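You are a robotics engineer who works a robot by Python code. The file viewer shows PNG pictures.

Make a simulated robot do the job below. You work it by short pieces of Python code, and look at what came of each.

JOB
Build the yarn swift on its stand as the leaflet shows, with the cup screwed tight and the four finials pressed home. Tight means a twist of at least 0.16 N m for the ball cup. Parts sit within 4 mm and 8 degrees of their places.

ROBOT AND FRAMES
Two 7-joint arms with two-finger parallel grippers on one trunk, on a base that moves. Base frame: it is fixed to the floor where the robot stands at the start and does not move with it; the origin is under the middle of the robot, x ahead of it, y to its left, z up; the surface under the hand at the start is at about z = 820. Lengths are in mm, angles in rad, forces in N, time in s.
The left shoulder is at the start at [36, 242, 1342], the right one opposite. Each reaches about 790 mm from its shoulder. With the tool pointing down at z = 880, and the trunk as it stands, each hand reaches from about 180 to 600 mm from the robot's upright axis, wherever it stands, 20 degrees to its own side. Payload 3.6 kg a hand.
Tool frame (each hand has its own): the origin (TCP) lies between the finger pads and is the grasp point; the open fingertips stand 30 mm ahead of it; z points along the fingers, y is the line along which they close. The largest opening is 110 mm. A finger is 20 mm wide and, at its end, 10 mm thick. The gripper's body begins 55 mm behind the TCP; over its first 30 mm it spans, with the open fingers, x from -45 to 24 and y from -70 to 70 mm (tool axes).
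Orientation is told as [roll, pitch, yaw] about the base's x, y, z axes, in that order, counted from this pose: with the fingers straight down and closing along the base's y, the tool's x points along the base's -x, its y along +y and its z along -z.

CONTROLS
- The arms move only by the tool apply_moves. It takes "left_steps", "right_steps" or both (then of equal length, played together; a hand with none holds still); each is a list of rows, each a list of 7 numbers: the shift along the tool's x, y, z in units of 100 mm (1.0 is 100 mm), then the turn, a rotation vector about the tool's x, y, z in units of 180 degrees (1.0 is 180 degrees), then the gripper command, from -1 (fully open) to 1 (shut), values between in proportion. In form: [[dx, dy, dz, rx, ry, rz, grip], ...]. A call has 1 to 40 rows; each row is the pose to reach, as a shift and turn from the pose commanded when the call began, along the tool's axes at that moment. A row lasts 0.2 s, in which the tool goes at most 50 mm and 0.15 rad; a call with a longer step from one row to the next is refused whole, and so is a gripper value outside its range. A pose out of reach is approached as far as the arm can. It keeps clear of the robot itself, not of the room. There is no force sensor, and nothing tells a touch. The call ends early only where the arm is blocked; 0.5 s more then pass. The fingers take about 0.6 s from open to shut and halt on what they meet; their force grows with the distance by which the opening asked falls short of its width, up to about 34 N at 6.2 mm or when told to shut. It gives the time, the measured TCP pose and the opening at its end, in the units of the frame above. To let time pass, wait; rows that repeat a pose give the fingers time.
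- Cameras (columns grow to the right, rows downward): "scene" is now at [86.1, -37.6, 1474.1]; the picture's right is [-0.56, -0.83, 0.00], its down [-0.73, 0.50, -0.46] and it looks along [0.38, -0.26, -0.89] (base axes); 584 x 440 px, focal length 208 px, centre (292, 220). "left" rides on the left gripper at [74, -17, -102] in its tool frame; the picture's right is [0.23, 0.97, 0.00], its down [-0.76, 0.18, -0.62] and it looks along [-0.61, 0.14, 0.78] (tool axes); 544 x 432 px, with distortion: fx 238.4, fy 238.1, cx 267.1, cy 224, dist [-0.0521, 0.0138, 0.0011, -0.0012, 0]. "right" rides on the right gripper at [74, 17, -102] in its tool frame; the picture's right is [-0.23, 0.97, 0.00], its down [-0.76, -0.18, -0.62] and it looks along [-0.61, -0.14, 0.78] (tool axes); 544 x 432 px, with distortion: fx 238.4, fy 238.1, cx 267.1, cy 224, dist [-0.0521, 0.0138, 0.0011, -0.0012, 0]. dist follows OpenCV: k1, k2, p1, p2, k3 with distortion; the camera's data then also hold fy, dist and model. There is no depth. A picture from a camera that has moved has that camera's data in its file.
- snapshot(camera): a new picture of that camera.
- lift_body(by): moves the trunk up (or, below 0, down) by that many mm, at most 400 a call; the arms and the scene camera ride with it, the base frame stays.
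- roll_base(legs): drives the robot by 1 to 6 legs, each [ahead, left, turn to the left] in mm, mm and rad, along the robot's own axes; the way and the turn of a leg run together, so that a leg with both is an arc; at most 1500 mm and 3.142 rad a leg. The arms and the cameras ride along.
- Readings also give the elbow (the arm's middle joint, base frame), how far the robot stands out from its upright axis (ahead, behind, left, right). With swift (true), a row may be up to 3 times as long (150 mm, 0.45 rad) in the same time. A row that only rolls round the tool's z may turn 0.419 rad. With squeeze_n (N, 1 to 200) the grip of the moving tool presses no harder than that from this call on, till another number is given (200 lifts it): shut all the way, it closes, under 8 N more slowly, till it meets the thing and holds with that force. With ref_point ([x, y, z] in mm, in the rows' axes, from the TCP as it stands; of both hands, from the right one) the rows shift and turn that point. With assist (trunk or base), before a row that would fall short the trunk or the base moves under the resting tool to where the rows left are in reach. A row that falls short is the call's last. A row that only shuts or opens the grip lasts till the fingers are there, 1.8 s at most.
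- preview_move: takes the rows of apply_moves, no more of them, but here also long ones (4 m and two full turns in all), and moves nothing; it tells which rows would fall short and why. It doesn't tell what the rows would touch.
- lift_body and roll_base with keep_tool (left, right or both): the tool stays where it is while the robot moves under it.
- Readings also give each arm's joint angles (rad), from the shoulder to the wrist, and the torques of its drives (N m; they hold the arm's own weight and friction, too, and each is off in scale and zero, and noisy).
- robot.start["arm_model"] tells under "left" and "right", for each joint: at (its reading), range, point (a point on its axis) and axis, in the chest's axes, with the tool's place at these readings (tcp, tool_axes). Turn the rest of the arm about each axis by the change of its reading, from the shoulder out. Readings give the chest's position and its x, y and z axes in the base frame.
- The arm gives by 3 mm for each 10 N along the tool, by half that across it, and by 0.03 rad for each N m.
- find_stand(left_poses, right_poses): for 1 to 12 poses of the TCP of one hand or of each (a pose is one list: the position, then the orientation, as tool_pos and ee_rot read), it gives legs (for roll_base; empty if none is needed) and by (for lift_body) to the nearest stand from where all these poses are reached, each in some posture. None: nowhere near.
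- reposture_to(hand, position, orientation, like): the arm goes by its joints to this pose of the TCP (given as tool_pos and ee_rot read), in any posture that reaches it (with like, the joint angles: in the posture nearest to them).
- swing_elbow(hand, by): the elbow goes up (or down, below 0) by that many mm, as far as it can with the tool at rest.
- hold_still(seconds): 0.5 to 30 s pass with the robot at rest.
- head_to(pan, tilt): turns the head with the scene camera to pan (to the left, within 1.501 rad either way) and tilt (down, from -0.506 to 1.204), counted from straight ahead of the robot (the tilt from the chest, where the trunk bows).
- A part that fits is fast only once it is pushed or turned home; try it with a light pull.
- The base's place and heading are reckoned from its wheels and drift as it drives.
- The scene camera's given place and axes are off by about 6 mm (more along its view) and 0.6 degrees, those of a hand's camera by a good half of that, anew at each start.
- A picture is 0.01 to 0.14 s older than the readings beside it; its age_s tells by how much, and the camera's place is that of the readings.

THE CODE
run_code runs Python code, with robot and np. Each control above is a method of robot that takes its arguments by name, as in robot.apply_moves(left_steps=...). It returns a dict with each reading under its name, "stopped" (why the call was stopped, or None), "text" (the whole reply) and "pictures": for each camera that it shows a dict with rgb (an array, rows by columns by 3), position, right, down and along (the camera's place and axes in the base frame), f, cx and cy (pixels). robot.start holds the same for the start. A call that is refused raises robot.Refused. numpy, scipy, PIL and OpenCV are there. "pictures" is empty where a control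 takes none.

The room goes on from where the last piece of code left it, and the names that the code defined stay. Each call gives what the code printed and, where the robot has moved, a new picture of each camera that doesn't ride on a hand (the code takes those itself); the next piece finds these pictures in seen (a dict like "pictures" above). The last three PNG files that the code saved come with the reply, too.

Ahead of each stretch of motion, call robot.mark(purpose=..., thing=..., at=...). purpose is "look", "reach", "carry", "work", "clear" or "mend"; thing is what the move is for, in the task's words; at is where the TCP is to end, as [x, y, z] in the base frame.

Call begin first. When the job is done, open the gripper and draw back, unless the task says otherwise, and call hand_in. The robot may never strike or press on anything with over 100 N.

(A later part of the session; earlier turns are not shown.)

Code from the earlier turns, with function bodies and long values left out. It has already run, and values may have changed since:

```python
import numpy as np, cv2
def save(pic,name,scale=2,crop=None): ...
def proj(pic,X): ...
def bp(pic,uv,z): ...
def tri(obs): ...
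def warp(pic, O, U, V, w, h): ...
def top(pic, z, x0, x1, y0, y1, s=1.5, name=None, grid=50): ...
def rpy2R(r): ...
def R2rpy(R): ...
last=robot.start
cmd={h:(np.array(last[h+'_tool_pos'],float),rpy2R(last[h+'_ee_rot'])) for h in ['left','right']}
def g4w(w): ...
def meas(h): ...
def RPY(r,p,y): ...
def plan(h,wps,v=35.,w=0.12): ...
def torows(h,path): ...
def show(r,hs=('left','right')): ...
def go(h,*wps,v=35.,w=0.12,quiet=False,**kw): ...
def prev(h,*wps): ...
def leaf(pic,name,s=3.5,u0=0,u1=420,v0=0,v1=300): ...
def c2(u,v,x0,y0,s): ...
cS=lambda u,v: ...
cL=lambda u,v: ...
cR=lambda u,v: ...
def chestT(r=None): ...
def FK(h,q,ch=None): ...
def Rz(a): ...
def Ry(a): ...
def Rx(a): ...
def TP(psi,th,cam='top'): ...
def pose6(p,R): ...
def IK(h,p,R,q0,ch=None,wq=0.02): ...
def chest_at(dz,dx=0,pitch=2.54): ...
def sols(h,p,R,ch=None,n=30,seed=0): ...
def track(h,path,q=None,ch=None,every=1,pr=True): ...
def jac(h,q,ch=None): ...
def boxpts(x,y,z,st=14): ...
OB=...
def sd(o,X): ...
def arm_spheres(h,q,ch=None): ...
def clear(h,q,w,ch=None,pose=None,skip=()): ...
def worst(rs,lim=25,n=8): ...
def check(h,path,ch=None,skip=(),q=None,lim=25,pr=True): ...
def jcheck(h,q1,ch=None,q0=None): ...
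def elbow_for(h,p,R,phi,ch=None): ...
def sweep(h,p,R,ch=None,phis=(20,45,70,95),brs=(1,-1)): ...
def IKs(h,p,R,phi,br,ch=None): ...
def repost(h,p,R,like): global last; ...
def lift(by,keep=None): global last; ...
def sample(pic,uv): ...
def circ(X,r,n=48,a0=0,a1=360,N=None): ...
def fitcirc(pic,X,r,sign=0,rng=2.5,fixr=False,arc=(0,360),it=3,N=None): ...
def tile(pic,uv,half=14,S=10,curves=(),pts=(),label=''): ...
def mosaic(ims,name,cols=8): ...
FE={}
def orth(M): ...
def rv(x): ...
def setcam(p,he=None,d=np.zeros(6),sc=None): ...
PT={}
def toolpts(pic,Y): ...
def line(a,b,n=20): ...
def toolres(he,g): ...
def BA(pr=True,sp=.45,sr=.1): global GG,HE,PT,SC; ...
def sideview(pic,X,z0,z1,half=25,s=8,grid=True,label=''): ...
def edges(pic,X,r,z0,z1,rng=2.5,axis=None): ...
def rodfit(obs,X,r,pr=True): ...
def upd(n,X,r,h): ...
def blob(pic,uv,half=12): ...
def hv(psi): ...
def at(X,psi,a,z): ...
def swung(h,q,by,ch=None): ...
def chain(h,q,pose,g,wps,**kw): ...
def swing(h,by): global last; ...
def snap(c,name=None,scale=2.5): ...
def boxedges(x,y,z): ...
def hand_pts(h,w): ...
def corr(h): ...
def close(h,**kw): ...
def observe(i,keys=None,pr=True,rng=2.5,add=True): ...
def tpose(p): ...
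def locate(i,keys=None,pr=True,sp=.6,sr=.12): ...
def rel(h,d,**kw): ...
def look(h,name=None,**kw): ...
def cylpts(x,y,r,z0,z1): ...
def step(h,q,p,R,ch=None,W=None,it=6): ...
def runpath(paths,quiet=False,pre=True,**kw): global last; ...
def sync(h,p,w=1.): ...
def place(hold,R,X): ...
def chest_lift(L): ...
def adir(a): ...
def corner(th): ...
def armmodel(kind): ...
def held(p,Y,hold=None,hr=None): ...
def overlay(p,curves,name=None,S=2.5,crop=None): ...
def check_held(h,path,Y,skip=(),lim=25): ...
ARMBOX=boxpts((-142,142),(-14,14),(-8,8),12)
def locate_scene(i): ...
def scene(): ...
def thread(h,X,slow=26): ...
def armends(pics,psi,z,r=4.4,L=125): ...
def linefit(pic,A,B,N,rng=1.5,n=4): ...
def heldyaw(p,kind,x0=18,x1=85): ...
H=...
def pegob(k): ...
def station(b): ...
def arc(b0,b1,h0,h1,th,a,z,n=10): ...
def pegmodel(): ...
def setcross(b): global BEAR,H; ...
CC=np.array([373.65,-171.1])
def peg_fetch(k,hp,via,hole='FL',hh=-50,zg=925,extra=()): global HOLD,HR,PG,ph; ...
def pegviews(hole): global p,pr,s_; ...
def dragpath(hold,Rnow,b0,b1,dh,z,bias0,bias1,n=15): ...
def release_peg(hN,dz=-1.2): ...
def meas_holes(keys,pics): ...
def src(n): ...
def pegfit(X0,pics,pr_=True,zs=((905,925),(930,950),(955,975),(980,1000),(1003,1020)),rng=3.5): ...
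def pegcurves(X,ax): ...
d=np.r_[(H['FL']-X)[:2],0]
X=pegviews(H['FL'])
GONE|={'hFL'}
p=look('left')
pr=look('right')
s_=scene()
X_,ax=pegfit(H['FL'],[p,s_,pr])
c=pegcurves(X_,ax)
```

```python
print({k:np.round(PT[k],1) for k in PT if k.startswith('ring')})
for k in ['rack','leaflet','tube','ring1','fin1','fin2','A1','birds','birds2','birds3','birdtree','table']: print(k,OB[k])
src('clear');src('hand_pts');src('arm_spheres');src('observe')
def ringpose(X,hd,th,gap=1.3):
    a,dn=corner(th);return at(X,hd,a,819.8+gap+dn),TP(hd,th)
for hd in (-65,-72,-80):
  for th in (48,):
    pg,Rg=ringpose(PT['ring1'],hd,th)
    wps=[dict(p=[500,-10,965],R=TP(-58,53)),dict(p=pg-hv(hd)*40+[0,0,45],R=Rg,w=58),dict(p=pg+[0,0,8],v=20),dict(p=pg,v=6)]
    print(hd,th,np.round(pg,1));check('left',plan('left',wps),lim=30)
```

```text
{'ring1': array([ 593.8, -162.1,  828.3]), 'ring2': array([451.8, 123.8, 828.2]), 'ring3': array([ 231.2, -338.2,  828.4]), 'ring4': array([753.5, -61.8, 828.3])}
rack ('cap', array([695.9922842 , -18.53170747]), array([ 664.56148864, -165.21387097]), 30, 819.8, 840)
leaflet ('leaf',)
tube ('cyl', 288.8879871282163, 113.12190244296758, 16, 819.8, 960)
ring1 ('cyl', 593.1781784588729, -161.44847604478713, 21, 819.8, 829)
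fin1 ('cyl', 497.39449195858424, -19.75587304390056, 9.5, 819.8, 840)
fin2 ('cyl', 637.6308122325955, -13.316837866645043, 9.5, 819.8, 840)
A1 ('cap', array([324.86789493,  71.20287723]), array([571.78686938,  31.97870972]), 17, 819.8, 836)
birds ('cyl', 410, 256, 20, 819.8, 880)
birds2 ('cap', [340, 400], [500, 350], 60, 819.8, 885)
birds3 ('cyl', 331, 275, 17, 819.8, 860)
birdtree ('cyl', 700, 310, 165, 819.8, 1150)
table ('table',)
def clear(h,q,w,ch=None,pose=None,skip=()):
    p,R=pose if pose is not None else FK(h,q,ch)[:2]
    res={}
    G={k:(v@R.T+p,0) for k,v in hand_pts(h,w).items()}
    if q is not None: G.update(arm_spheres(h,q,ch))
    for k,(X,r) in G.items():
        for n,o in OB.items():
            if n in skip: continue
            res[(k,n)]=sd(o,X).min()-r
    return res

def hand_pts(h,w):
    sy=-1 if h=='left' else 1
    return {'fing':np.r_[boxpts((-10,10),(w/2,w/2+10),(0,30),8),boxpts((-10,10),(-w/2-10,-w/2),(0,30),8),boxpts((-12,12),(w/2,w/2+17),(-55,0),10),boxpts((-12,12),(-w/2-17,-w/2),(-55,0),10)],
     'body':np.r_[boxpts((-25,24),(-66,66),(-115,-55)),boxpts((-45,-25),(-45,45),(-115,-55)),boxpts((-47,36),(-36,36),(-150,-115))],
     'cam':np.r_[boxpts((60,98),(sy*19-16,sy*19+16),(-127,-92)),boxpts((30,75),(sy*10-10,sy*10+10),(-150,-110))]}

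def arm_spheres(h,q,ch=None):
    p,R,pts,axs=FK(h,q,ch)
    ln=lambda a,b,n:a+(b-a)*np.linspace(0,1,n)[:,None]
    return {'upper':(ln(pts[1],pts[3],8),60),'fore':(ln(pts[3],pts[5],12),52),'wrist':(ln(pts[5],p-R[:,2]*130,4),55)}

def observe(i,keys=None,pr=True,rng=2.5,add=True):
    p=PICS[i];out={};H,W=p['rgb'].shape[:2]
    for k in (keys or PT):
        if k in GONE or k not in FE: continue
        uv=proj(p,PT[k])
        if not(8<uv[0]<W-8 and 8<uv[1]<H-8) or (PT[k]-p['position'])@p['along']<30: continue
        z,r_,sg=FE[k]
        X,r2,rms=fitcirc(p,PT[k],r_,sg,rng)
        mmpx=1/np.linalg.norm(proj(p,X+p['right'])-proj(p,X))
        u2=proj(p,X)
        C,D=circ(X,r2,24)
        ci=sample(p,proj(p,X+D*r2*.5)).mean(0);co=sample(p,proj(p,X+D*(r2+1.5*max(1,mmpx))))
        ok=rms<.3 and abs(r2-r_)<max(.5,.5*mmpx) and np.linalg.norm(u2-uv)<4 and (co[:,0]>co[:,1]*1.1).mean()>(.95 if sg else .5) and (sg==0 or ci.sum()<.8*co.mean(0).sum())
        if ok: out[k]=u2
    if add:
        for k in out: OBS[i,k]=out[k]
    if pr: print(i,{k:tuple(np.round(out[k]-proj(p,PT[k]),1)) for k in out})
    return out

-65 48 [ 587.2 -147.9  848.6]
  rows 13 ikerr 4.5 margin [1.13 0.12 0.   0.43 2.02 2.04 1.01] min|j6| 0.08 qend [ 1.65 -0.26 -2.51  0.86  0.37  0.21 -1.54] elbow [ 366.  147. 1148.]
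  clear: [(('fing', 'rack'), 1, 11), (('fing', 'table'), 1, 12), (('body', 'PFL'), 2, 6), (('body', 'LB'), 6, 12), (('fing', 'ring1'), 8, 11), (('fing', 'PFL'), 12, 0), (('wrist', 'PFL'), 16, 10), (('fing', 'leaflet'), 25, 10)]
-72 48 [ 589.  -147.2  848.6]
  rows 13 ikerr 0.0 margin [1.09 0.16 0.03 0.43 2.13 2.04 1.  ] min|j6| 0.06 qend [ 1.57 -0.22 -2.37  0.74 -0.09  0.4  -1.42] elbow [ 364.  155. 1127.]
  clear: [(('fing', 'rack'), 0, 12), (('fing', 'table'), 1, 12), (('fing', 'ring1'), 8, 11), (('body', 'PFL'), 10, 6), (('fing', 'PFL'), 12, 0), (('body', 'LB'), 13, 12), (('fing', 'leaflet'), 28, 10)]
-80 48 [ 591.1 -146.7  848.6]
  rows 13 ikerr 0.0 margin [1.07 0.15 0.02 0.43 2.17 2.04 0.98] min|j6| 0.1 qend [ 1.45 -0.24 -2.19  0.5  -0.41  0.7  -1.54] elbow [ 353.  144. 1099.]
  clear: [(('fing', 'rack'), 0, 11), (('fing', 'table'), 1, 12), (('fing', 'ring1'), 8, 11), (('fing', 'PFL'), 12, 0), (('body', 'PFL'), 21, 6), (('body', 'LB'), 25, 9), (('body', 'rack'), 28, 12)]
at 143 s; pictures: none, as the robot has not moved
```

```python
src('top');src('sd');src('step')
for uv in [(101,205),(407,119),(448,177),(137,284)]: print(np.round(bp(p,np.array(uv)/2,839.8),1))
for uv in [(149,302),(447,199),(438,72),(553,252),(610,243)]: print(np.round(bp(p,np.array(uv)/2,819.8),1))
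for L in (-150,-200):
 for hd in (-68,-75,-82):
  for th in (50,55,60):
    pg,Rg=ringpose(PT['ring1'],hd,th)
    wps=[dict(p=[495,-5,965],R=TP(-58,56)),dict(p=pg-hv(hd)*45+[8,0,50],R=Rg,w=56),dict(p=pg+[0,0,8],v=20),dict(p=pg,v=6)]
    ch=chest_lift(L);q0=np.array(last['left_joint angles'])
    if L!=-150:
        for _ in range(5): q0=step('left',q0,*cmd['left'],ch)[0]
    print(L,hd,th,np.round(pg,1));check('left',plan('left',wps),ch=ch,q=q0,lim=22,skip=('table','ring1'))
```

```text
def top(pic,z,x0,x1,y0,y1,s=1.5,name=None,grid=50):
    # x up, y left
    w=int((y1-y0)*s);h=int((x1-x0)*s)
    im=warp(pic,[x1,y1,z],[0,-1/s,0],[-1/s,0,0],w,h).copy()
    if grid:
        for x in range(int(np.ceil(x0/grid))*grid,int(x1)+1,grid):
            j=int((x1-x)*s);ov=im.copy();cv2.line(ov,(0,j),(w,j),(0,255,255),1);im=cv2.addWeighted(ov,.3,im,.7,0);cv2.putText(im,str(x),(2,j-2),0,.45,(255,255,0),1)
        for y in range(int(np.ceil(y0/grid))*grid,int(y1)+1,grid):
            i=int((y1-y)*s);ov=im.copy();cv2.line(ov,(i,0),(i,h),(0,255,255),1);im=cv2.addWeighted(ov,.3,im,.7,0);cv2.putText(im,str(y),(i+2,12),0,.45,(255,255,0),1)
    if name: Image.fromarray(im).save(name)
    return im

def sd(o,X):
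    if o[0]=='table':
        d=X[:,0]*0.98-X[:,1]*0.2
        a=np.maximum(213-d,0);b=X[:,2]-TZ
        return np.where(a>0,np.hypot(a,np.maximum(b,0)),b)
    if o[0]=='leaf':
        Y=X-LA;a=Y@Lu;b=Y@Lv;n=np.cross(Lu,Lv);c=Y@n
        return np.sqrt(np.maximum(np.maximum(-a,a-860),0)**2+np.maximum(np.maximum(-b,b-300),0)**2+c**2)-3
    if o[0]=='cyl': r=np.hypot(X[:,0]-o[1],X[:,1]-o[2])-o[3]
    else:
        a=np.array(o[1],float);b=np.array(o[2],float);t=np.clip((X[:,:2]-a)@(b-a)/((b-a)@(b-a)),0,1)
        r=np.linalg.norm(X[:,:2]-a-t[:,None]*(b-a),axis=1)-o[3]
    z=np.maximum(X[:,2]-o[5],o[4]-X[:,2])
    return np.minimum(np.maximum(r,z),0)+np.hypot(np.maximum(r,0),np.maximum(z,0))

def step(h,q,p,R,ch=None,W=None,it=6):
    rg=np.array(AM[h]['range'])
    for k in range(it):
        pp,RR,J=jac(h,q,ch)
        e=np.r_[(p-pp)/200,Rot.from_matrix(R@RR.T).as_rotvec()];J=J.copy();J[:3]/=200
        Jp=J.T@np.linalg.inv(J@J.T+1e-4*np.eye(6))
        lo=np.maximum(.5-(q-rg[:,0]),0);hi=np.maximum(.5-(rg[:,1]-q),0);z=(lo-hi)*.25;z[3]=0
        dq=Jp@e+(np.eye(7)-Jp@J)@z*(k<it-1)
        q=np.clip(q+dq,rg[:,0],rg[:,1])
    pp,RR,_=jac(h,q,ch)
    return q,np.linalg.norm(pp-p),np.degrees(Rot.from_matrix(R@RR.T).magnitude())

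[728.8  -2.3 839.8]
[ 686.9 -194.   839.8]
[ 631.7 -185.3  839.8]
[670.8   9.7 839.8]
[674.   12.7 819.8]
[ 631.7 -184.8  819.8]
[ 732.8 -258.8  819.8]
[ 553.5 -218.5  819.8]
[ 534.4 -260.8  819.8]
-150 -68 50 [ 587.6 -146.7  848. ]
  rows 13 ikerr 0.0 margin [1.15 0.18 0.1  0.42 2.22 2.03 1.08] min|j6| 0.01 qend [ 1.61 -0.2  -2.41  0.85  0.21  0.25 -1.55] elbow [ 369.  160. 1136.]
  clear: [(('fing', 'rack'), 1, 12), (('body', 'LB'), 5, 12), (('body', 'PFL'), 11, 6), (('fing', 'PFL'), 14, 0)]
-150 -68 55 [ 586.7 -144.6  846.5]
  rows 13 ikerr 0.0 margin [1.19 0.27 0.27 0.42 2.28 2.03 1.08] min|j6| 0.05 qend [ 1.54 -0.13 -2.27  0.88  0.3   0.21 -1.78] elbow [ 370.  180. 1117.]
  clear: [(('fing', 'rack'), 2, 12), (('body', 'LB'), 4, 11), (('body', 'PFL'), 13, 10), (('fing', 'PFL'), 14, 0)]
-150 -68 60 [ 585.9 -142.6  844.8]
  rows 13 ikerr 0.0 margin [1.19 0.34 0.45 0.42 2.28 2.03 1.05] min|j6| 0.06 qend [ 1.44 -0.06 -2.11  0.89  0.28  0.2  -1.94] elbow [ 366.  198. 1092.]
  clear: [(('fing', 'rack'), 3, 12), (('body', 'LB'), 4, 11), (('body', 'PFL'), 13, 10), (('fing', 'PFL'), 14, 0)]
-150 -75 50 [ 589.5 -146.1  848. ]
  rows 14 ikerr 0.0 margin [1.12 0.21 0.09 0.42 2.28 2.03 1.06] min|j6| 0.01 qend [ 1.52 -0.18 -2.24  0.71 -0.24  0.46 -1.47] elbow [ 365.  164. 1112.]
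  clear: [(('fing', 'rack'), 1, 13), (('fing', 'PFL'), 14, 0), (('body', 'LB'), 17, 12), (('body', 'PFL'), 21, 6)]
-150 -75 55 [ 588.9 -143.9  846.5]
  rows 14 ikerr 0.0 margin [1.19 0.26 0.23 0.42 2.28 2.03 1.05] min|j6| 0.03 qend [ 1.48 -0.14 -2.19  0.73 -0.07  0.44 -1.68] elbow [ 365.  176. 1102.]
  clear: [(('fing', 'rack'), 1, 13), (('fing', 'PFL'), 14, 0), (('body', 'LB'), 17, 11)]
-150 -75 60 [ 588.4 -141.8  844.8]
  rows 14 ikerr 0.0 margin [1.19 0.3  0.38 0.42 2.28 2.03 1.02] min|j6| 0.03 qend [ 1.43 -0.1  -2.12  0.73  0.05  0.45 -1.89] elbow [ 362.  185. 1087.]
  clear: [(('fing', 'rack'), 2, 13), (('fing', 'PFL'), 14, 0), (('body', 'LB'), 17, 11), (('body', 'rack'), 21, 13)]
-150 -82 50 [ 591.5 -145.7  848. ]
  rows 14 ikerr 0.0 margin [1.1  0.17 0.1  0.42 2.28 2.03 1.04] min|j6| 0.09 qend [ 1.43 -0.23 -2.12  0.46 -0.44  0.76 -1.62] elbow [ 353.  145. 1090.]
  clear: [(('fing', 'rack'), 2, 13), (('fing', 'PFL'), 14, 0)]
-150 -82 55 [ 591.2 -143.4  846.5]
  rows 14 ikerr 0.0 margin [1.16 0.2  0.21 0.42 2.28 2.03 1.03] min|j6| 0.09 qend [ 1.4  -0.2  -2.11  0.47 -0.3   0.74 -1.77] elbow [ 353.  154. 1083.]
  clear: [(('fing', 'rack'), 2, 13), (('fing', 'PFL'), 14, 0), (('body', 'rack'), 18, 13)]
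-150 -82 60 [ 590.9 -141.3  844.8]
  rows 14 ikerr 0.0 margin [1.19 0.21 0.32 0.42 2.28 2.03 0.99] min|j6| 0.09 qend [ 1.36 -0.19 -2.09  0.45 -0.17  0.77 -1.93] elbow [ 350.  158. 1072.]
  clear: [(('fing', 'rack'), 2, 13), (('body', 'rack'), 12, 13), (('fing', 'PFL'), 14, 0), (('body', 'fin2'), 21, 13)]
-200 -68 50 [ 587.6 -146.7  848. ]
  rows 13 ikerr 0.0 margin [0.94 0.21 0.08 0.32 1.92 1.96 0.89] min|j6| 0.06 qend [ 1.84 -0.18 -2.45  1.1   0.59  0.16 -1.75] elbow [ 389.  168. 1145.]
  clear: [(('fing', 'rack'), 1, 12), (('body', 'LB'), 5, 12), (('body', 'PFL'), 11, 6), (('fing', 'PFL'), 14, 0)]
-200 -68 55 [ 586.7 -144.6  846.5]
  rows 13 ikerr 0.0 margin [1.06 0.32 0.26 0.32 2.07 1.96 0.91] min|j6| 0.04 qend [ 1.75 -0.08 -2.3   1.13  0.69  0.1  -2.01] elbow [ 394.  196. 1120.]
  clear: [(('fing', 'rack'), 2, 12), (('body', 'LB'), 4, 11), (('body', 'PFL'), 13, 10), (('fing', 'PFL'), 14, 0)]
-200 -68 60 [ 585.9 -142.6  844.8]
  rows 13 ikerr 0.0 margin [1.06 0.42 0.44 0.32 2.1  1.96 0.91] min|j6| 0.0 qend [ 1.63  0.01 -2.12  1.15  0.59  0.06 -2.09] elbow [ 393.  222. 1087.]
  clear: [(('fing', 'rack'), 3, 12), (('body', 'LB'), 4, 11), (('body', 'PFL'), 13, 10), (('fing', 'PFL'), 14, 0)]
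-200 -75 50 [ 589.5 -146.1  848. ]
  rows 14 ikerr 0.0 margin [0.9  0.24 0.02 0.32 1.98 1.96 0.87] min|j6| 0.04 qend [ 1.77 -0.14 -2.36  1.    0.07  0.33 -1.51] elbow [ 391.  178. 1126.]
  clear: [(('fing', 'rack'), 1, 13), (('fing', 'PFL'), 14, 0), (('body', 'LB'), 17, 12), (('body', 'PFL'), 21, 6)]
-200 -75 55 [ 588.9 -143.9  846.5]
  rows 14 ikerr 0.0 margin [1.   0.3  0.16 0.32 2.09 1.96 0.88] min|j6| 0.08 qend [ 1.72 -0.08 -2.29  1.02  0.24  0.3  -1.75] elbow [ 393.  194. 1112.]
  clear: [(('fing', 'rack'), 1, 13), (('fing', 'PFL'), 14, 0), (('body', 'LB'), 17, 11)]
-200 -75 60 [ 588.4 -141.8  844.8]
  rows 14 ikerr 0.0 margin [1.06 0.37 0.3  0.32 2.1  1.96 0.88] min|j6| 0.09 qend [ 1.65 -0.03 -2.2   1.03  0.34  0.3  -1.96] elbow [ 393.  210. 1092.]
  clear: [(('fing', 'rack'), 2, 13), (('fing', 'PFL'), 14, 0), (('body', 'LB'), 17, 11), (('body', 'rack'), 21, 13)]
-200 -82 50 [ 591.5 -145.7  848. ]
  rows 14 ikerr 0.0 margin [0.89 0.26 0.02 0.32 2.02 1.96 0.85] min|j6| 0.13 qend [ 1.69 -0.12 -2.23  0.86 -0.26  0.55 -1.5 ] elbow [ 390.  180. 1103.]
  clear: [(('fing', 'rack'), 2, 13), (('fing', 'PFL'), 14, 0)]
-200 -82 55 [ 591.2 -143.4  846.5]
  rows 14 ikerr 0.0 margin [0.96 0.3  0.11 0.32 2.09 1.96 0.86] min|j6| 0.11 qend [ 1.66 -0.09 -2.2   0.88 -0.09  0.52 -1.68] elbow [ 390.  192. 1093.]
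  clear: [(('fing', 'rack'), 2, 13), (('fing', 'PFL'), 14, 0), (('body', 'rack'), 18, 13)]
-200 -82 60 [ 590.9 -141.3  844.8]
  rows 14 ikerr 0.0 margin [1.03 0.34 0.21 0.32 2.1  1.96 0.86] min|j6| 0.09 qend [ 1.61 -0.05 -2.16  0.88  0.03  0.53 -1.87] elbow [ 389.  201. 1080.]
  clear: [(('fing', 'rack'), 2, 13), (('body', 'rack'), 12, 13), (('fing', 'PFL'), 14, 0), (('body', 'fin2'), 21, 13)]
at 143 s; pictures: none, as the robot has not moved
```

```python
OB['rack']=('cap',np.array([696.,-18.5]),np.array([664.6,-165.2]),28.5,819.8,840)
TH=52;hd=-76
pg,Rg=ringpose(PT['ring1'],hd,TH)
wps=[dict(p=[482,2,970],R=TP(-56,55)),dict(p=[560,-45,915],R=TP(-70,53),w=46),dict(p=pg-hv(hd)*10+[0,0,24],R=Rg,w=50,v=30),dict(p=pg+[0,0,12],v=10)]
check('left',plan('left',wps),lim=25)
robot.mark(purpose='reach',thing='red ring',at=list(map(float,pg)))
go('left',*wps)
p=look('left');pt,Rt=tpose(p);print(pt-cmd['left'][0])
Xr,r_,rms=fitcirc(p,PT['ring1'],7.5,1);print(Xr,r_,rms,fitcirc(p,PT['ring1'],21,0))
print('ring in hand frame (along,left)',np.round([(Xr-pt)@hv(hd),(Xr-pt)@hv(hd+90)],2),corner(TH))
save(p,'l.png',2)
```

```text
rows 13 ikerr 0.0 margin [1.15 0.22 0.17 0.4  2.27 2.   1.02] min|j6| 0.07 qend [ 1.55 -0.18 -2.3   0.73 -0.02  0.48 -1.63] elbow [ 366.  166. 1123.]
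  clear: [(('fing', 'ring1'), 5, 12), (('fing', 'rack'), 7, 12), (('fing', 'table'), 13, 12), (('fing', 'PFL'), 18, 0), (('body', 'LB'), 18, 12), (('body', 'PFL'), 24, 8)]
left pos [ 588.8 -144.5  859.2] rpy [ -0.1  51.9 104. ] w 50.0 err [-0.8  0.6 -0.2] [ 0.16 -0.03  0.08] q [ 1.59 -0.22 -2.46  0.74  0.28  0.49 -1.8 ] elb [363.5, 158.1, 1134.0]
t 145.5 stopped None chest [50.8, -0.3, 1194.5]
pic 115
located 115 2 d [0.52 0.03 0.14] [-0.01 -0.01 -0.17] vs cmd [-0.24  0.63 -0.11] rms 0.07
[-0.24138627  0.62864988 -0.11364814]
[ 593.71911575 -162.0339198   828.32981676] 7.8191744552363405 0.21154159711700954 (array([ 593.943784  , -162.08105709,  828.32981676]), 20.61275082846113, 0.19664021015717445)
ring in hand frame (along,left) [18.1   0.02] (17.483707854945077, 26.349951795836965)
at 146 s; pictures: scene, l.png
```

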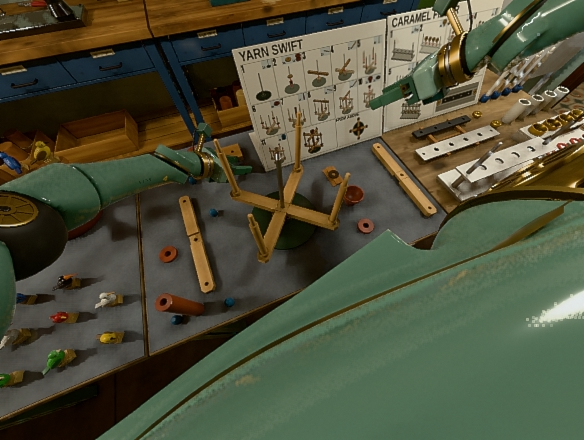

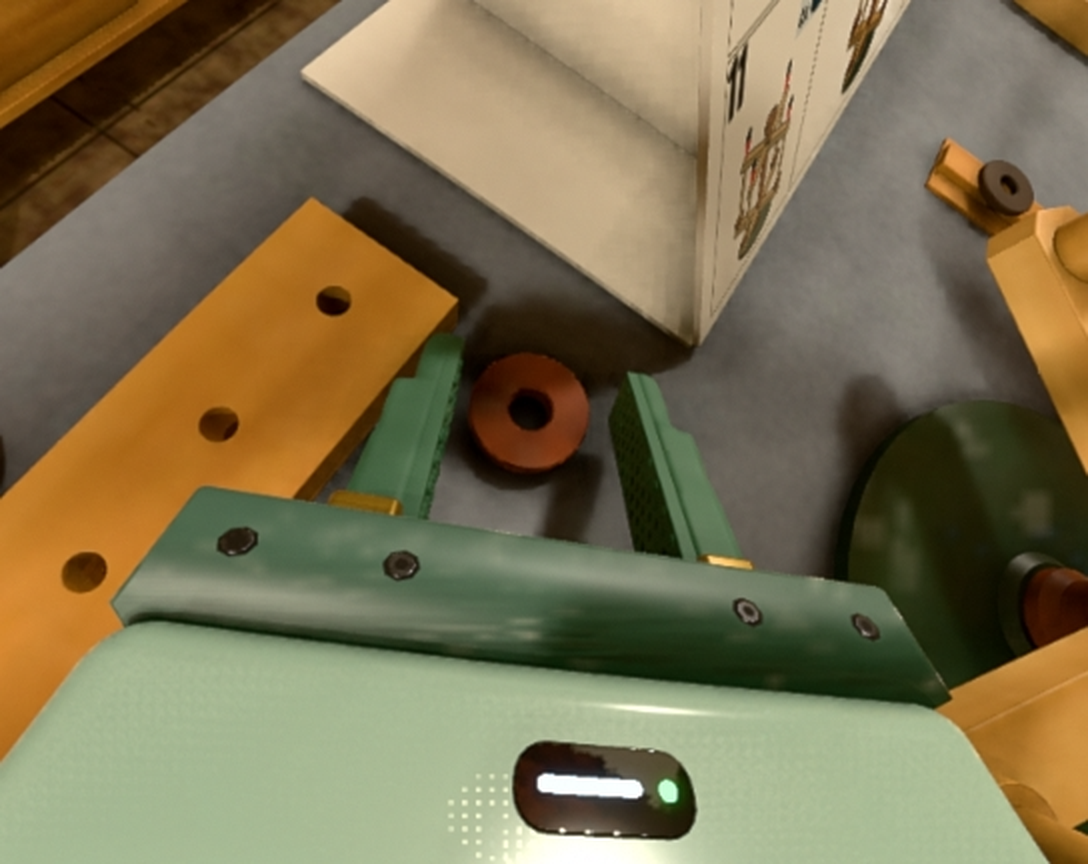

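```python
pg2=pg+hv(hd)*.6+[0,0,-.1]
go('left',dict(p=pg2,v=6),quiet=True);close('left')
PG=look('left');pt,Rt=tpose(PG);print(pt-cmd['left'][0])
Xa,r_,rms=fitcirc(PG,PT['ring1'],7.5,1);Xb,r2,rms2=fitcirc(PG,PT['ring1'],21,0);print(Xa,r_,rms,Xb,r2,rms2)
GONE.add('ring1');del OB['ring1']
mosaic([tile(PG,proj(PG,Xa),60,7,[circ(Xa,7.5)[0],circ(Xb,21)[0]])],'m.png',1)
```

```text
left pos [ 589.8 -144.3  846.7] rpy [ -0.1  51.9 103.9] w 39.0 err [ 0.1  1.4 -0.6] [ 0.1  -0.05 -0.03] q [ 1.54 -0.21 -2.39  0.69  0.13  0.5  -1.74] elb [364.6, 157.1, 1116.6]
t 147.0 stopped None chest [51.1, -0.1, 1193.7]
pic 116
located 116 1 d [-0.58  1.69 -0.65] [ 0.03  0.01 -0.  ] vs cmd [-0.49  3.08 -1.3 ] rms 0.1
[-0.49181867  3.07528914 -1.29937825]
[ 593.83333489 -162.16689433  828.32981676] 7.726881145978373 0.27329166959130685 [ 594.00229799 -162.43015851  828.32981676] 20.377657598057223 0.21534523021253868
at 147 s; pictures: scene, m.png
```

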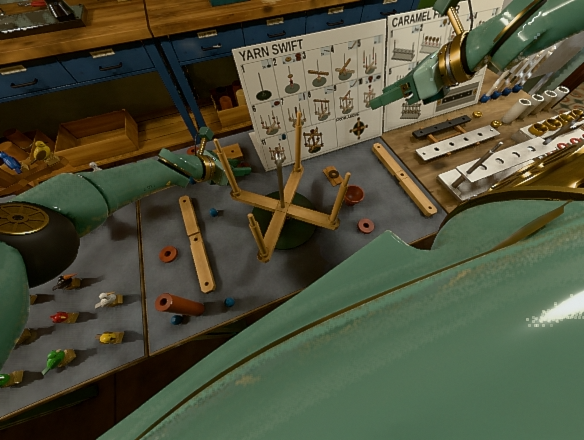

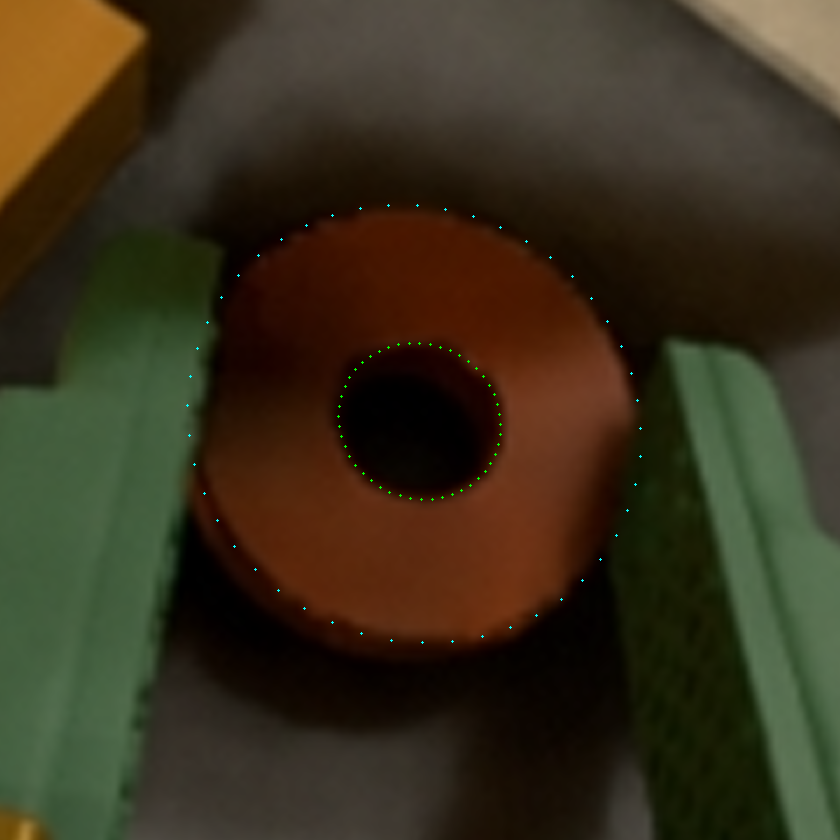

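```python
HOLD=Rt.T@(Xa-pt);HR=orth(Rt+2*cmd['left'][1]).T;print(HOLD)
rm=np.concatenate([circ([0,0,0],7.5,40)[0],circ([0,0,0],20.6,60)[0]])
PTOP=np.array([474.,-97.,1053.6])
hh=-50;Rh=Rz(hh-hd)@cmd['left'][1];ph=place(HOLD,Rh,PTOP+[0,0,8.5+6])
wps=[dict(p=pg2+[-1,2,24],v=12),dict(p=[562,-70,950],R=Rz(5)@cmd['left'][1]),dict(p=[505,-52,1060],R=Rz(20)@cmd['left'][1]),dict(p=ph+[12,12,12],R=Rh,v=30),dict(p=ph,v=10)]
path=plan('left',wps);check('left',path,lim=25,skip=('table',));check_held('left',path,boxpts((-21,21),(-21,21),(-9,0),7)@HR.T+HOLD,lim=25)
robot.mark(purpose='carry',thing='red ring',at=list(map(float,place(HOLD,Rh,[474,-96.6,906.3]))))
go('left',*wps)
p=look('left');pr=look('right');s_=scene()
Xh=held(p,[0,0,0]);Xf,r_,rms=fitcirc(p,Xh,7.5,0);print('ring',Xh,Xf,r_,rms,fitcirc(p,Xh,20.5,0))
X_,ax=pegfit(H['FL'],[s_,pr]);c=pegcurves(X_,ax)
mosaic([tile(p,proj(p,Xh),50,6,[held(p,rm),c]),tile(s_,proj(s_,Xh),30,10,[held(p,rm),c]),tile(pr,proj(pr,Xh),30,10,[held(p,rm),c])],'m.png',3)
```

```text
[-1.53597236  0.26047904 26.74779946]
  rows 16 ikerr 0.0 margin [0.42 0.22 0.17 0.46 2.19 2.36 1.34] min|j6| 0.0 qend [ 2.47  0.08 -2.28  2.05  0.67 -0.5  -1.01] elbow [ 311.  245. 1392.]
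  clear: [(('fing', 'PFL'), 4, 15), (('body', 'LB'), 18, 0), (('body', 'PFL'), 20, 5)]
  clear: [(('held', 'PFL'), 4, 11), (('held', 'table'), 9, 0), (('held', 'rack'), 21, 0)]
left pos [ 460.8  -80.4 1085.6] rpy [ -0.4  51.9 129.7] w 39.0 err [-0.5  1.  -0.2] [ 0.27 -0.1   0.03] q [ 2.45  0.1  -2.26  2.06  0.71 -0.52 -1.06] elb [314.5, 254.3, 1390.5]
t 150.6 stopped None chest [51.1, -0.1, 1193.7]
pic 117
located 117 6 d [0.2  0.11 0.38] [-0.07 -0.05 -0.08] vs cmd [-0.26  1.12  0.2 ] rms 0.06
pic 118
located 118 4 d [-1.   -1.32  0.51] [-0.07  0.01  0.01] vs cmd [ 0.8  -0.72 -0.49] rms 0.11
pic 119
scene 119 10 [-0.6 -0.3  0.3]
ring [ 473.7720488   -95.83055121 1068.27736648] [ 474.23421022  -96.10851459 1068.27736648] 7.802104726635943 0.32859946663552647 (array([ 473.97767621,  -95.62710295, 1068.27736648]), 20.706600237344656, 0.22592580893528627)
peg [474.25 -96.56 885.6 ] lean deg [ 0.09 -0.06] r 125.21 b 36.54 hw [6.4 7.4 7.3 7.3 7.3 7.  6.9]
at 151 s; pictures: scene, m.png
```

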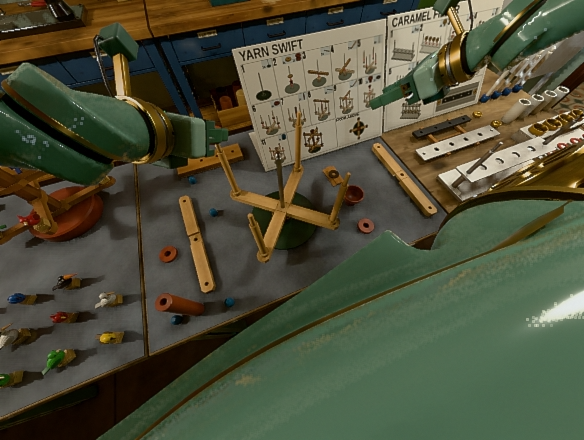

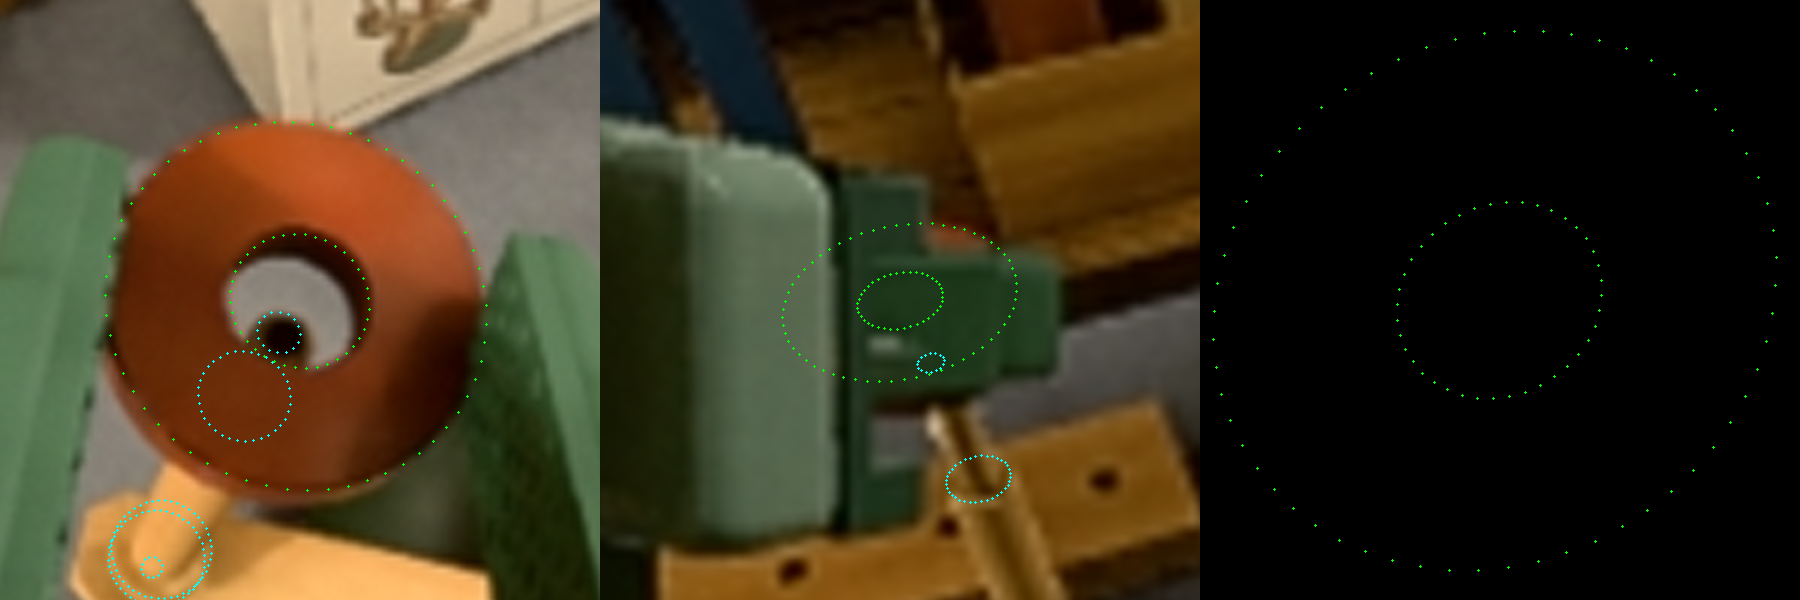

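```python
T_,r_,rms=fitcirc(p,X_+np.r_[ax*168,168],2.6,1,2.5);print('top',T_,r_,rms)
Xr=(Xh+Xf)/2;d=np.r_[(T_-Xr)[:2],0];print(d)
HOLD=tpose(p)[1].T@(Xr-tpose(p)[0])
dz=1025.6+3+8.5-Xh[2]
go('left',rel('left',d+[0,0,-4]),rel('left',d+[0,0,dz],v=10))
p=look('left');Xh=held(p,[0,0,0]);T2,r_,rms=fitcirc(p,T_,2.6,0,2.5);print('ring',Xh,'top',T2,r_,rms)
s_=scene()
mosaic([tile(p,proj(p,Xh),40,9,[held(p,rm),c,circ(T2,2.6)[0]]),tile(s_,proj(s_,Xh),30,12,[held(p,rm),c])],'m.png',2)
```

```text
top [ 473.3001475   -95.66634544 1053.6       ] 3.702811288169809 0.27378130915058163
[-0.70298201  0.30318747  0.        ]
left pos [ 459.7  -80.8 1054.7] rpy [ -0.4  52.  129.5] w 39.0 err [-0.9  0.3  0.1] [ 0.14 -0.21 -0.14] q [ 2.35  0.11 -2.26  2.06  0.65 -0.61 -1.03] elb [331.6, 250.0, 1362.4]
t 151.8 stopped None chest [51.1, 0.0, 1193.7]
pic 120
located 120 6 d [-0.21  0.51  0.28] [0.02 0.07 0.05] vs cmd [-1.07  0.82  0.38] rms 0.08
ring [ 472.47504372  -95.9922515  1037.29154238] top [ 473.67510329  -96.93226318 1053.6       ] 3.006205213770735 0.26201139395899575
pic 121
scene 121 10 [-0.4 -0.4  0.1]
at 152 s; pictures: scene, m.png
```

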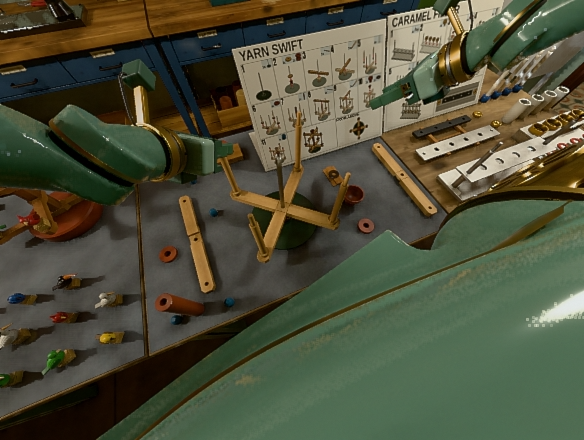

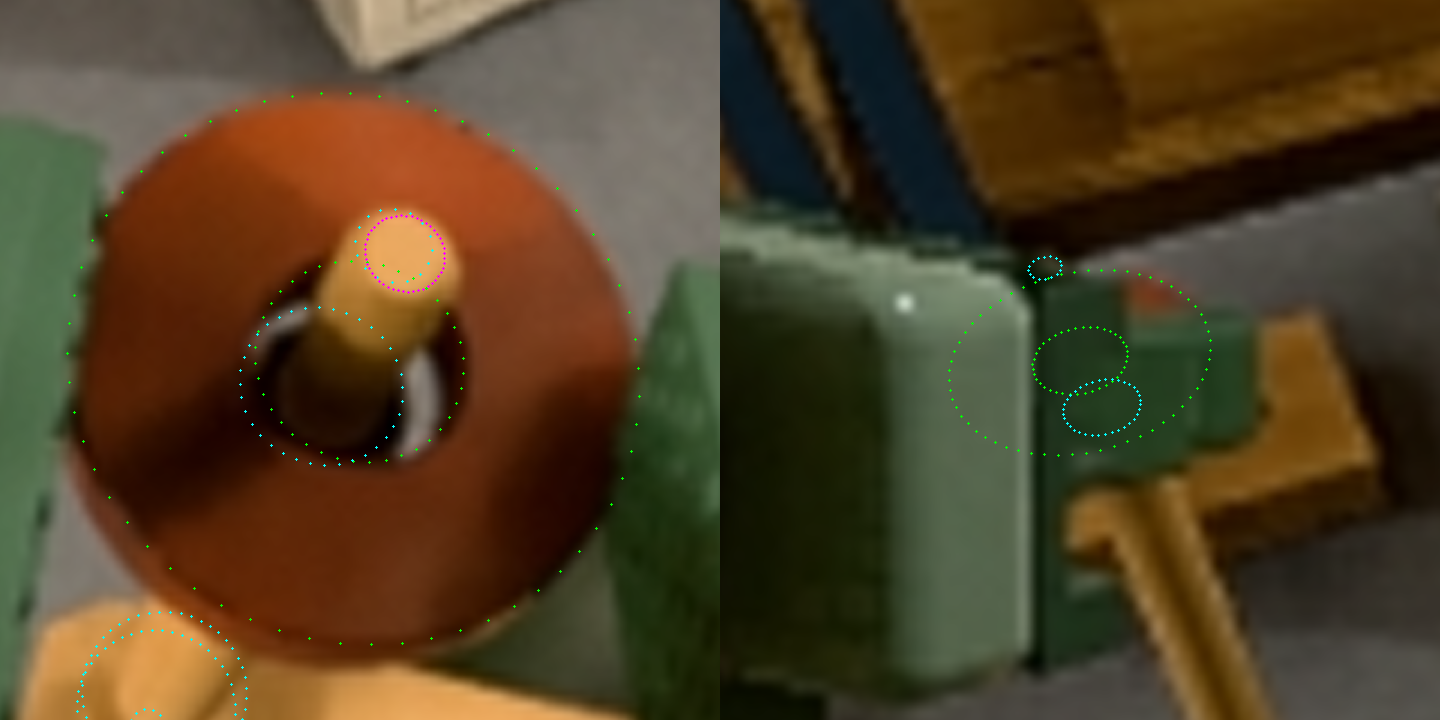

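```python
d=np.array([.9,-.7,0])
go('left',rel('left',d+[0,0,-1]),rel('left',d+[0,0,-16],v=4))
p=look('left');Xh=held(p,[0,0,0]);T2,r_,rms=fitcirc(p,T2,3,0,3.5);print('ring',Xh,'top',T2,r_,rms,fitcirc(p,Xh,20.5,0))
s_=scene()
mosaic([tile(p,proj(p,Xh),50,7.2,[held(p,rm),c,circ(T2,2.6)[0]]),tile(s_,proj(s_,Xh),30,12,[held(p,rm),c])],'m.png',2)
```

```text
left pos [ 462.6  -80.3 1038.9] rpy [ -0.3  51.9 129.5] w 39.0 err [1.1 1.5 0.3] [ 0.2  -0.11 -0.24] q [ 2.29  0.1  -2.26  2.05  0.61 -0.64 -1.02] elb [346.1, 254.7, 1343.1]
t 153.0 stopped None chest [51.1, -0.1, 1193.7]
pic 122
located 122 6 d [-0.36 -0.44 -0.11] [0.   0.05 0.09] vs cmd [0.79 1.07 0.19] rms 0.1
ring [ 475.1922789   -96.43785598 1021.06661295] top [ 474.8834145   -96.66740472 1053.6       ] 2.859973962735324 0.2967782213235001 (array([ 475.20651586,  -95.99971868, 1021.06661295]), 20.593404566999702, 0.34480679621706)
pic 123
scene 123 10 [-0.5 -0.2  0.3]
at 153 s; pictures: scene, m.png
```

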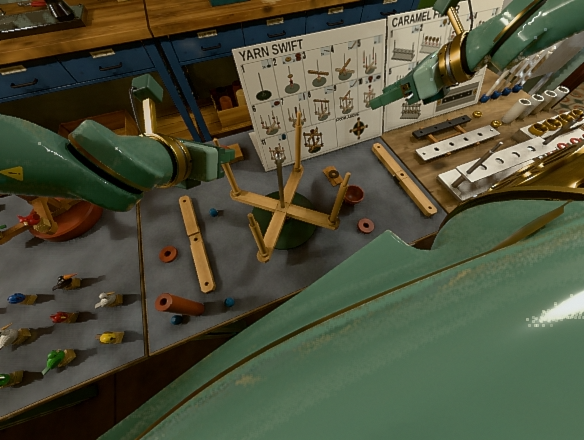

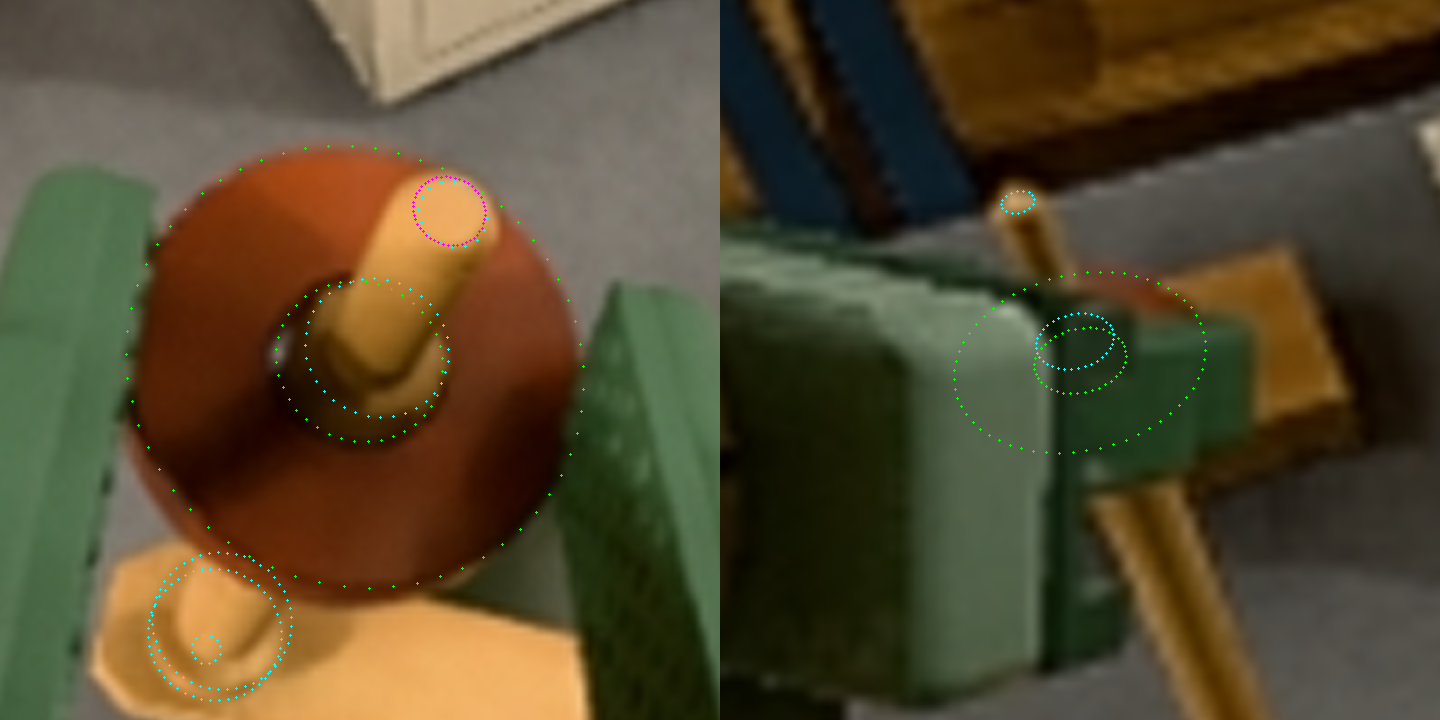

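```python
def ring_down(h,Xh,base,drag=None,zt=906.2):
    """Xh: ring's top centre now; base: xy of the peg's foot"""
    Rn=cmd[h][1];HP=Rn.T@(Xh-tpose(p)[0])
    return HP,Rn
Rn=cmd['left'][1];HP=HOLD.copy()
b0=36.6;base=np.r_[CC[:2],0]+hv(b0)*125
bias=np.array([0,.9,0])
wps=[dict(p=place(HP,Rn,base+[0,0,925])-bias,v=25),dict(p=place(HP,Rn,base+[0,0,908.5])-bias,v=9)]+dragpath(HP,Rn,b0,127.7,-38,908.2,bias,[.5,.6,.4])
path=plan('left',wps);print(len(path),path[-1][0])
check('left',path,skip=('PFL','PNL','PNR','PFR','LA','LB'),lim=35)
print(robot.preview_move(left_steps=torows('left',path))['text'][:300])
```

```text
21 [296.17010622 -52.41661185 925.47803531]
  rows 21 ikerr 0.0 margin [0.78 0.52 0.32 0.22 2.28 2.02 1.12] min|j6| 0.5 qend [ 1.71  0.41 -2.16  2.29  0.38 -0.5  -1.88] elbow [ 366.  344. 1173.]
  clear: [(('wrist', 'tube'), 3, 16), (('body', 'tube'), 9, 15), (('fore', 'tube'), 30, 20)]
every row is in reach
at 153 s; pictures: scene
```

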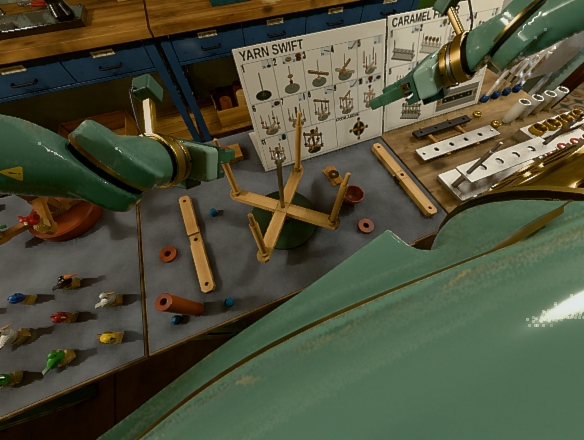

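```python
for dh in (-45,-55,-62,-70):
    wps=[dict(p=place(HP,Rn,base+[0,0,925])-bias,v=25),dict(p=place(HP,Rn,base+[0,0,908.5])-bias,v=9)]+dragpath(HP,Rn,b0,127.7,dh,908.2,bias,[.5,.6,.4])
    path=plan('left',wps);print(dh,len(path),path[-1][0])
    q=check('left',path,skip=('PFL','PNL','PNR','PFR','LA','LB'),lim=45)
    pe,Re,_=path[-1];hN=-50+dh
    pb=pe-hv(hN)*42+[0,0,30]
    q,ps,g_=chain('left',q,(pe,Re),1,[dict(w=52,n=3),dict(p=pb,v=20)],skip=('PFL','PNL','PNR','PFR','LA','LB'),lim=45)
    if dh==-55: q55,ps55,g55=q,ps,g_
for hd in (-30,-40,-50,-60,-90,-110):
    pg,Rg=ringpose(PT['ring2'],hd,52)
    print(hd);chain('left',q55,ps55,g55,[dict(p=[420,60,950],R=TP((hd-105)/2,52)),dict(p=pg-hv(hd)*5+[0,0,40],R=Rg),dict(p=pg,v=12)],skip=('table','ring2'),lim=40)
```

```text
-45 21 [298.65787558 -52.50283535 925.47803531]
  rows 21 ikerr 0.0 margin [0.78 0.52 0.32 0.28 2.28 2.02 1.02] min|j6| 0.3 qend [ 1.79  0.38 -2.22  2.23  0.35 -0.3  -1.98] elbow [ 370.  335. 1196.]
  clear: [(('wrist', 'tube'), 6, 16), (('body', 'tube'), 8, 15), (('fore', 'tube'), 31, 18)]
  rows 6 ikerr 0.0 margin [1.04 0.78 0.29 0.18 2.41 2.56 0.88] min|j6| 0.2 qend [ 1.92  0.52 -2.28  2.33  0.45 -0.2  -2.12] elbow [ 350.  378. 1232.]
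  clear: [(('wrist', 'tube'), 12, 3), (('body', 'tube'), 17, 0), (('fore', 'tube'), 31, 2)]
-55 21 [302.15232445 -53.14954806 925.47803531]
  rows 21 ikerr 0.0 margin [0.78 0.52 0.26 0.36 2.28 2.02 1.  ] min|j6| 0.01 qend [ 1.89  0.3  -2.3   2.13  0.2  -0.01 -2.  ] elbow [ 373.  314. 1224.]
  clear: [(('body', 'tube'), 10, 16), (('wrist', 'tube'), 14, 16), (('fore', 'tube'), 39, 18)]
  rows 6 ikerr 0.0 margin [0.94 0.7  0.2  0.31 2.66 2.75 0.98] min|j6| 0.01 qend [ 2.02  0.42 -2.37  2.2   0.16  0.11 -2.02] elbow [ 355.  351. 1261.]
  clear: [(('body', 'tube'), 14, 5), (('wrist', 'tube'), 22, 3), (('fore', 'tube'), 40, 2)]
-62 21 [304.50618081 -53.95935738 925.47803531]
  rows 21 ikerr 0.0 margin [0.78 0.52 0.24 0.41 2.28 2.02 1.03] min|j6| 0.01 qend [ 1.91  0.26 -2.32  2.05  0.04  0.17 -1.97] elbow [ 375.  302. 1233.]
  clear: [(('body', 'tube'), 15, 16), (('wrist', 'tube'), 22, 16)]
  rows 6 ikerr 0.0 margin [0.95 0.67 0.22 0.41 2.75 2.56 1.05] min|j6| 0.17 qend [ 2.02  0.4  -2.35  2.1  -0.11  0.3  -1.9 ] elbow [ 359.  343. 1260.]
  clear: [(('body', 'tube'), 22, 5), (('wrist', 'tube'), 32, 0)]
-70 21 [307.05200161 -55.22782573 925.47803531]
  rows 21 ikerr 0.0 margin [0.78 0.52 0.23 0.46 2.28 2.02 1.04] min|j6| 0.01 qend [ 1.91  0.23 -2.31  1.96 -0.17  0.37 -1.94] elbow [ 377.  293. 1232.]
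  clear: [(('body', 'tube'), 22, 16), (('wrist', 'tube'), 33, 15)]
  rows 6 ikerr 0.0 margin [1.01 0.64 0.26 0.53 2.47 2.34 1.09] min|j6| 0.37 qend [ 1.96  0.39 -2.27  1.99 -0.39  0.52 -1.82] elbow [ 363.  340. 1244.]
  clear: [(('body', 'tube'), 32, 5)]
-30
  rows 16 ikerr 0.0 margin [0.95 0.89 0.2  0.21 2.45 1.79 1.02] min|j6| 0.02 qend [ 1.28  0.88 -1.96  2.18  0.14 -1.02 -1.33] elbow [ 265.  465. 1089.]
  clear: [(('body', 'tube'), 9, 1), (('body', 'birds'), 9, 15), (('fing', 'A1'), 17, 15), (('wrist', 'tube'), 20, 15), (('fore', 'tube'), 28, 15), (('body', 'A1'), 33, 15), (('wrist', 'birds'), 34, 15), (('fing', 'PNL'), 38, 0)]
-40
  rows 14 ikerr 0.0 margin [0.95 0.9  0.19 0.26 2.5  2.09 1.02] min|j6| 0.0 qend [ 1.32  0.94 -1.97  2.14  0.09 -0.74 -1.54] elbow [ 257.  477. 1102.]
  clear: [(('body', 'birds'), 3, 13), (('body', 'tube'), 9, 0), (('wrist', 'birds'), 17, 13), (('fing', 'A1'), 18, 13), (('wrist', 'tube'), 32, 0), (('wrist', 'birds3'), 37, 13), (('fing', 'birds'), 37, 12), (('body', 'birds3'), 39, 13)]
-50
  rows 12 ikerr 0.0 margin [0.94 0.9  0.17 0.32 2.58 2.37 1.01] min|j6| 0.0 qend [ 1.38  0.96 -2.01  2.08  0.1  -0.46 -1.77] elbow [ 256.  483. 1115.]
  clear: [(('body', 'birds'), -6, 11), (('wrist', 'birds'), 3, 11), (('body', 'tube'), 10, 0), (('fing', 'A1'), 20, 11), (('wrist', 'birds3'), 33, 11), (('wrist', 'tube'), 34, 0), (('fing', 'birds'), 40, 10), (('fing', 'tube'), 40, 1)]
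-60
  rows 12 ikerr 0.0 margin [0.93 0.9  0.14 0.33 2.68 2.65 1.  ] min|j6| 0.0 qend [ 1.49  0.95 -2.11  1.99  0.16 -0.2  -2.  ] elbow [ 265.  480. 1133.]
  clear: [(('wrist', 'birds'), -6, 11), (('body', 'birds'), -5, 11), (('body', 'tube'), 11, 0), (('fing', 'A1'), 23, 11), (('wrist', 'birds3'), 35, 11), (('wrist', 'tube'), 35, 0), (('fore', 'birds'), 36, 11), (('body', 'birds2'), 37, 11)]
-90
  rows 12 ikerr 0.0 margin [0.92 0.87 0.13 0.37 2.29 2.28 0.97] min|j6| 0.2 qend [ 1.57  0.83 -2.13  1.67 -0.58  0.58 -1.89] elbow [ 294.  456. 1143.]
  clear: [(('body', 'birds'), -5, 11), (('wrist', 'birds'), -2, 11), (('wrist', 'birds2'), 13, 11), (('body', 'tube'), 15, 0), (('body', 'birds2'), 16, 11), (('body', 'birdtree'), 26, 7), (('fore', 'birds2'), 28, 11), (('wrist', 'birdtree'), 29, 7)]
-110
  rows 12 ikerr 0.0 margin [0.91 0.86 0.14 0.39 2.14 1.81 0.8 ] min|j6| 0.26 qend [ 1.55  0.69 -2.09  1.41 -0.72  1.05 -2.2 ] elbow [ 322.  420. 1135.]
  clear: [(('wrist', 'birdtree'), -29, 7), (('fore', 'birdtree'), -26, 7), (('body', 'birdtree'), -4, 7), (('body', 'birds'), 4, 11), (('wrist', 'birds2'), 12, 11), (('body', 'birds2'), 17, 11), (('body', 'tube'), 18, 0), (('wrist', 'birds'), 26, 11)]
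at 153 s; pictures: none, as the robot has not moved
```

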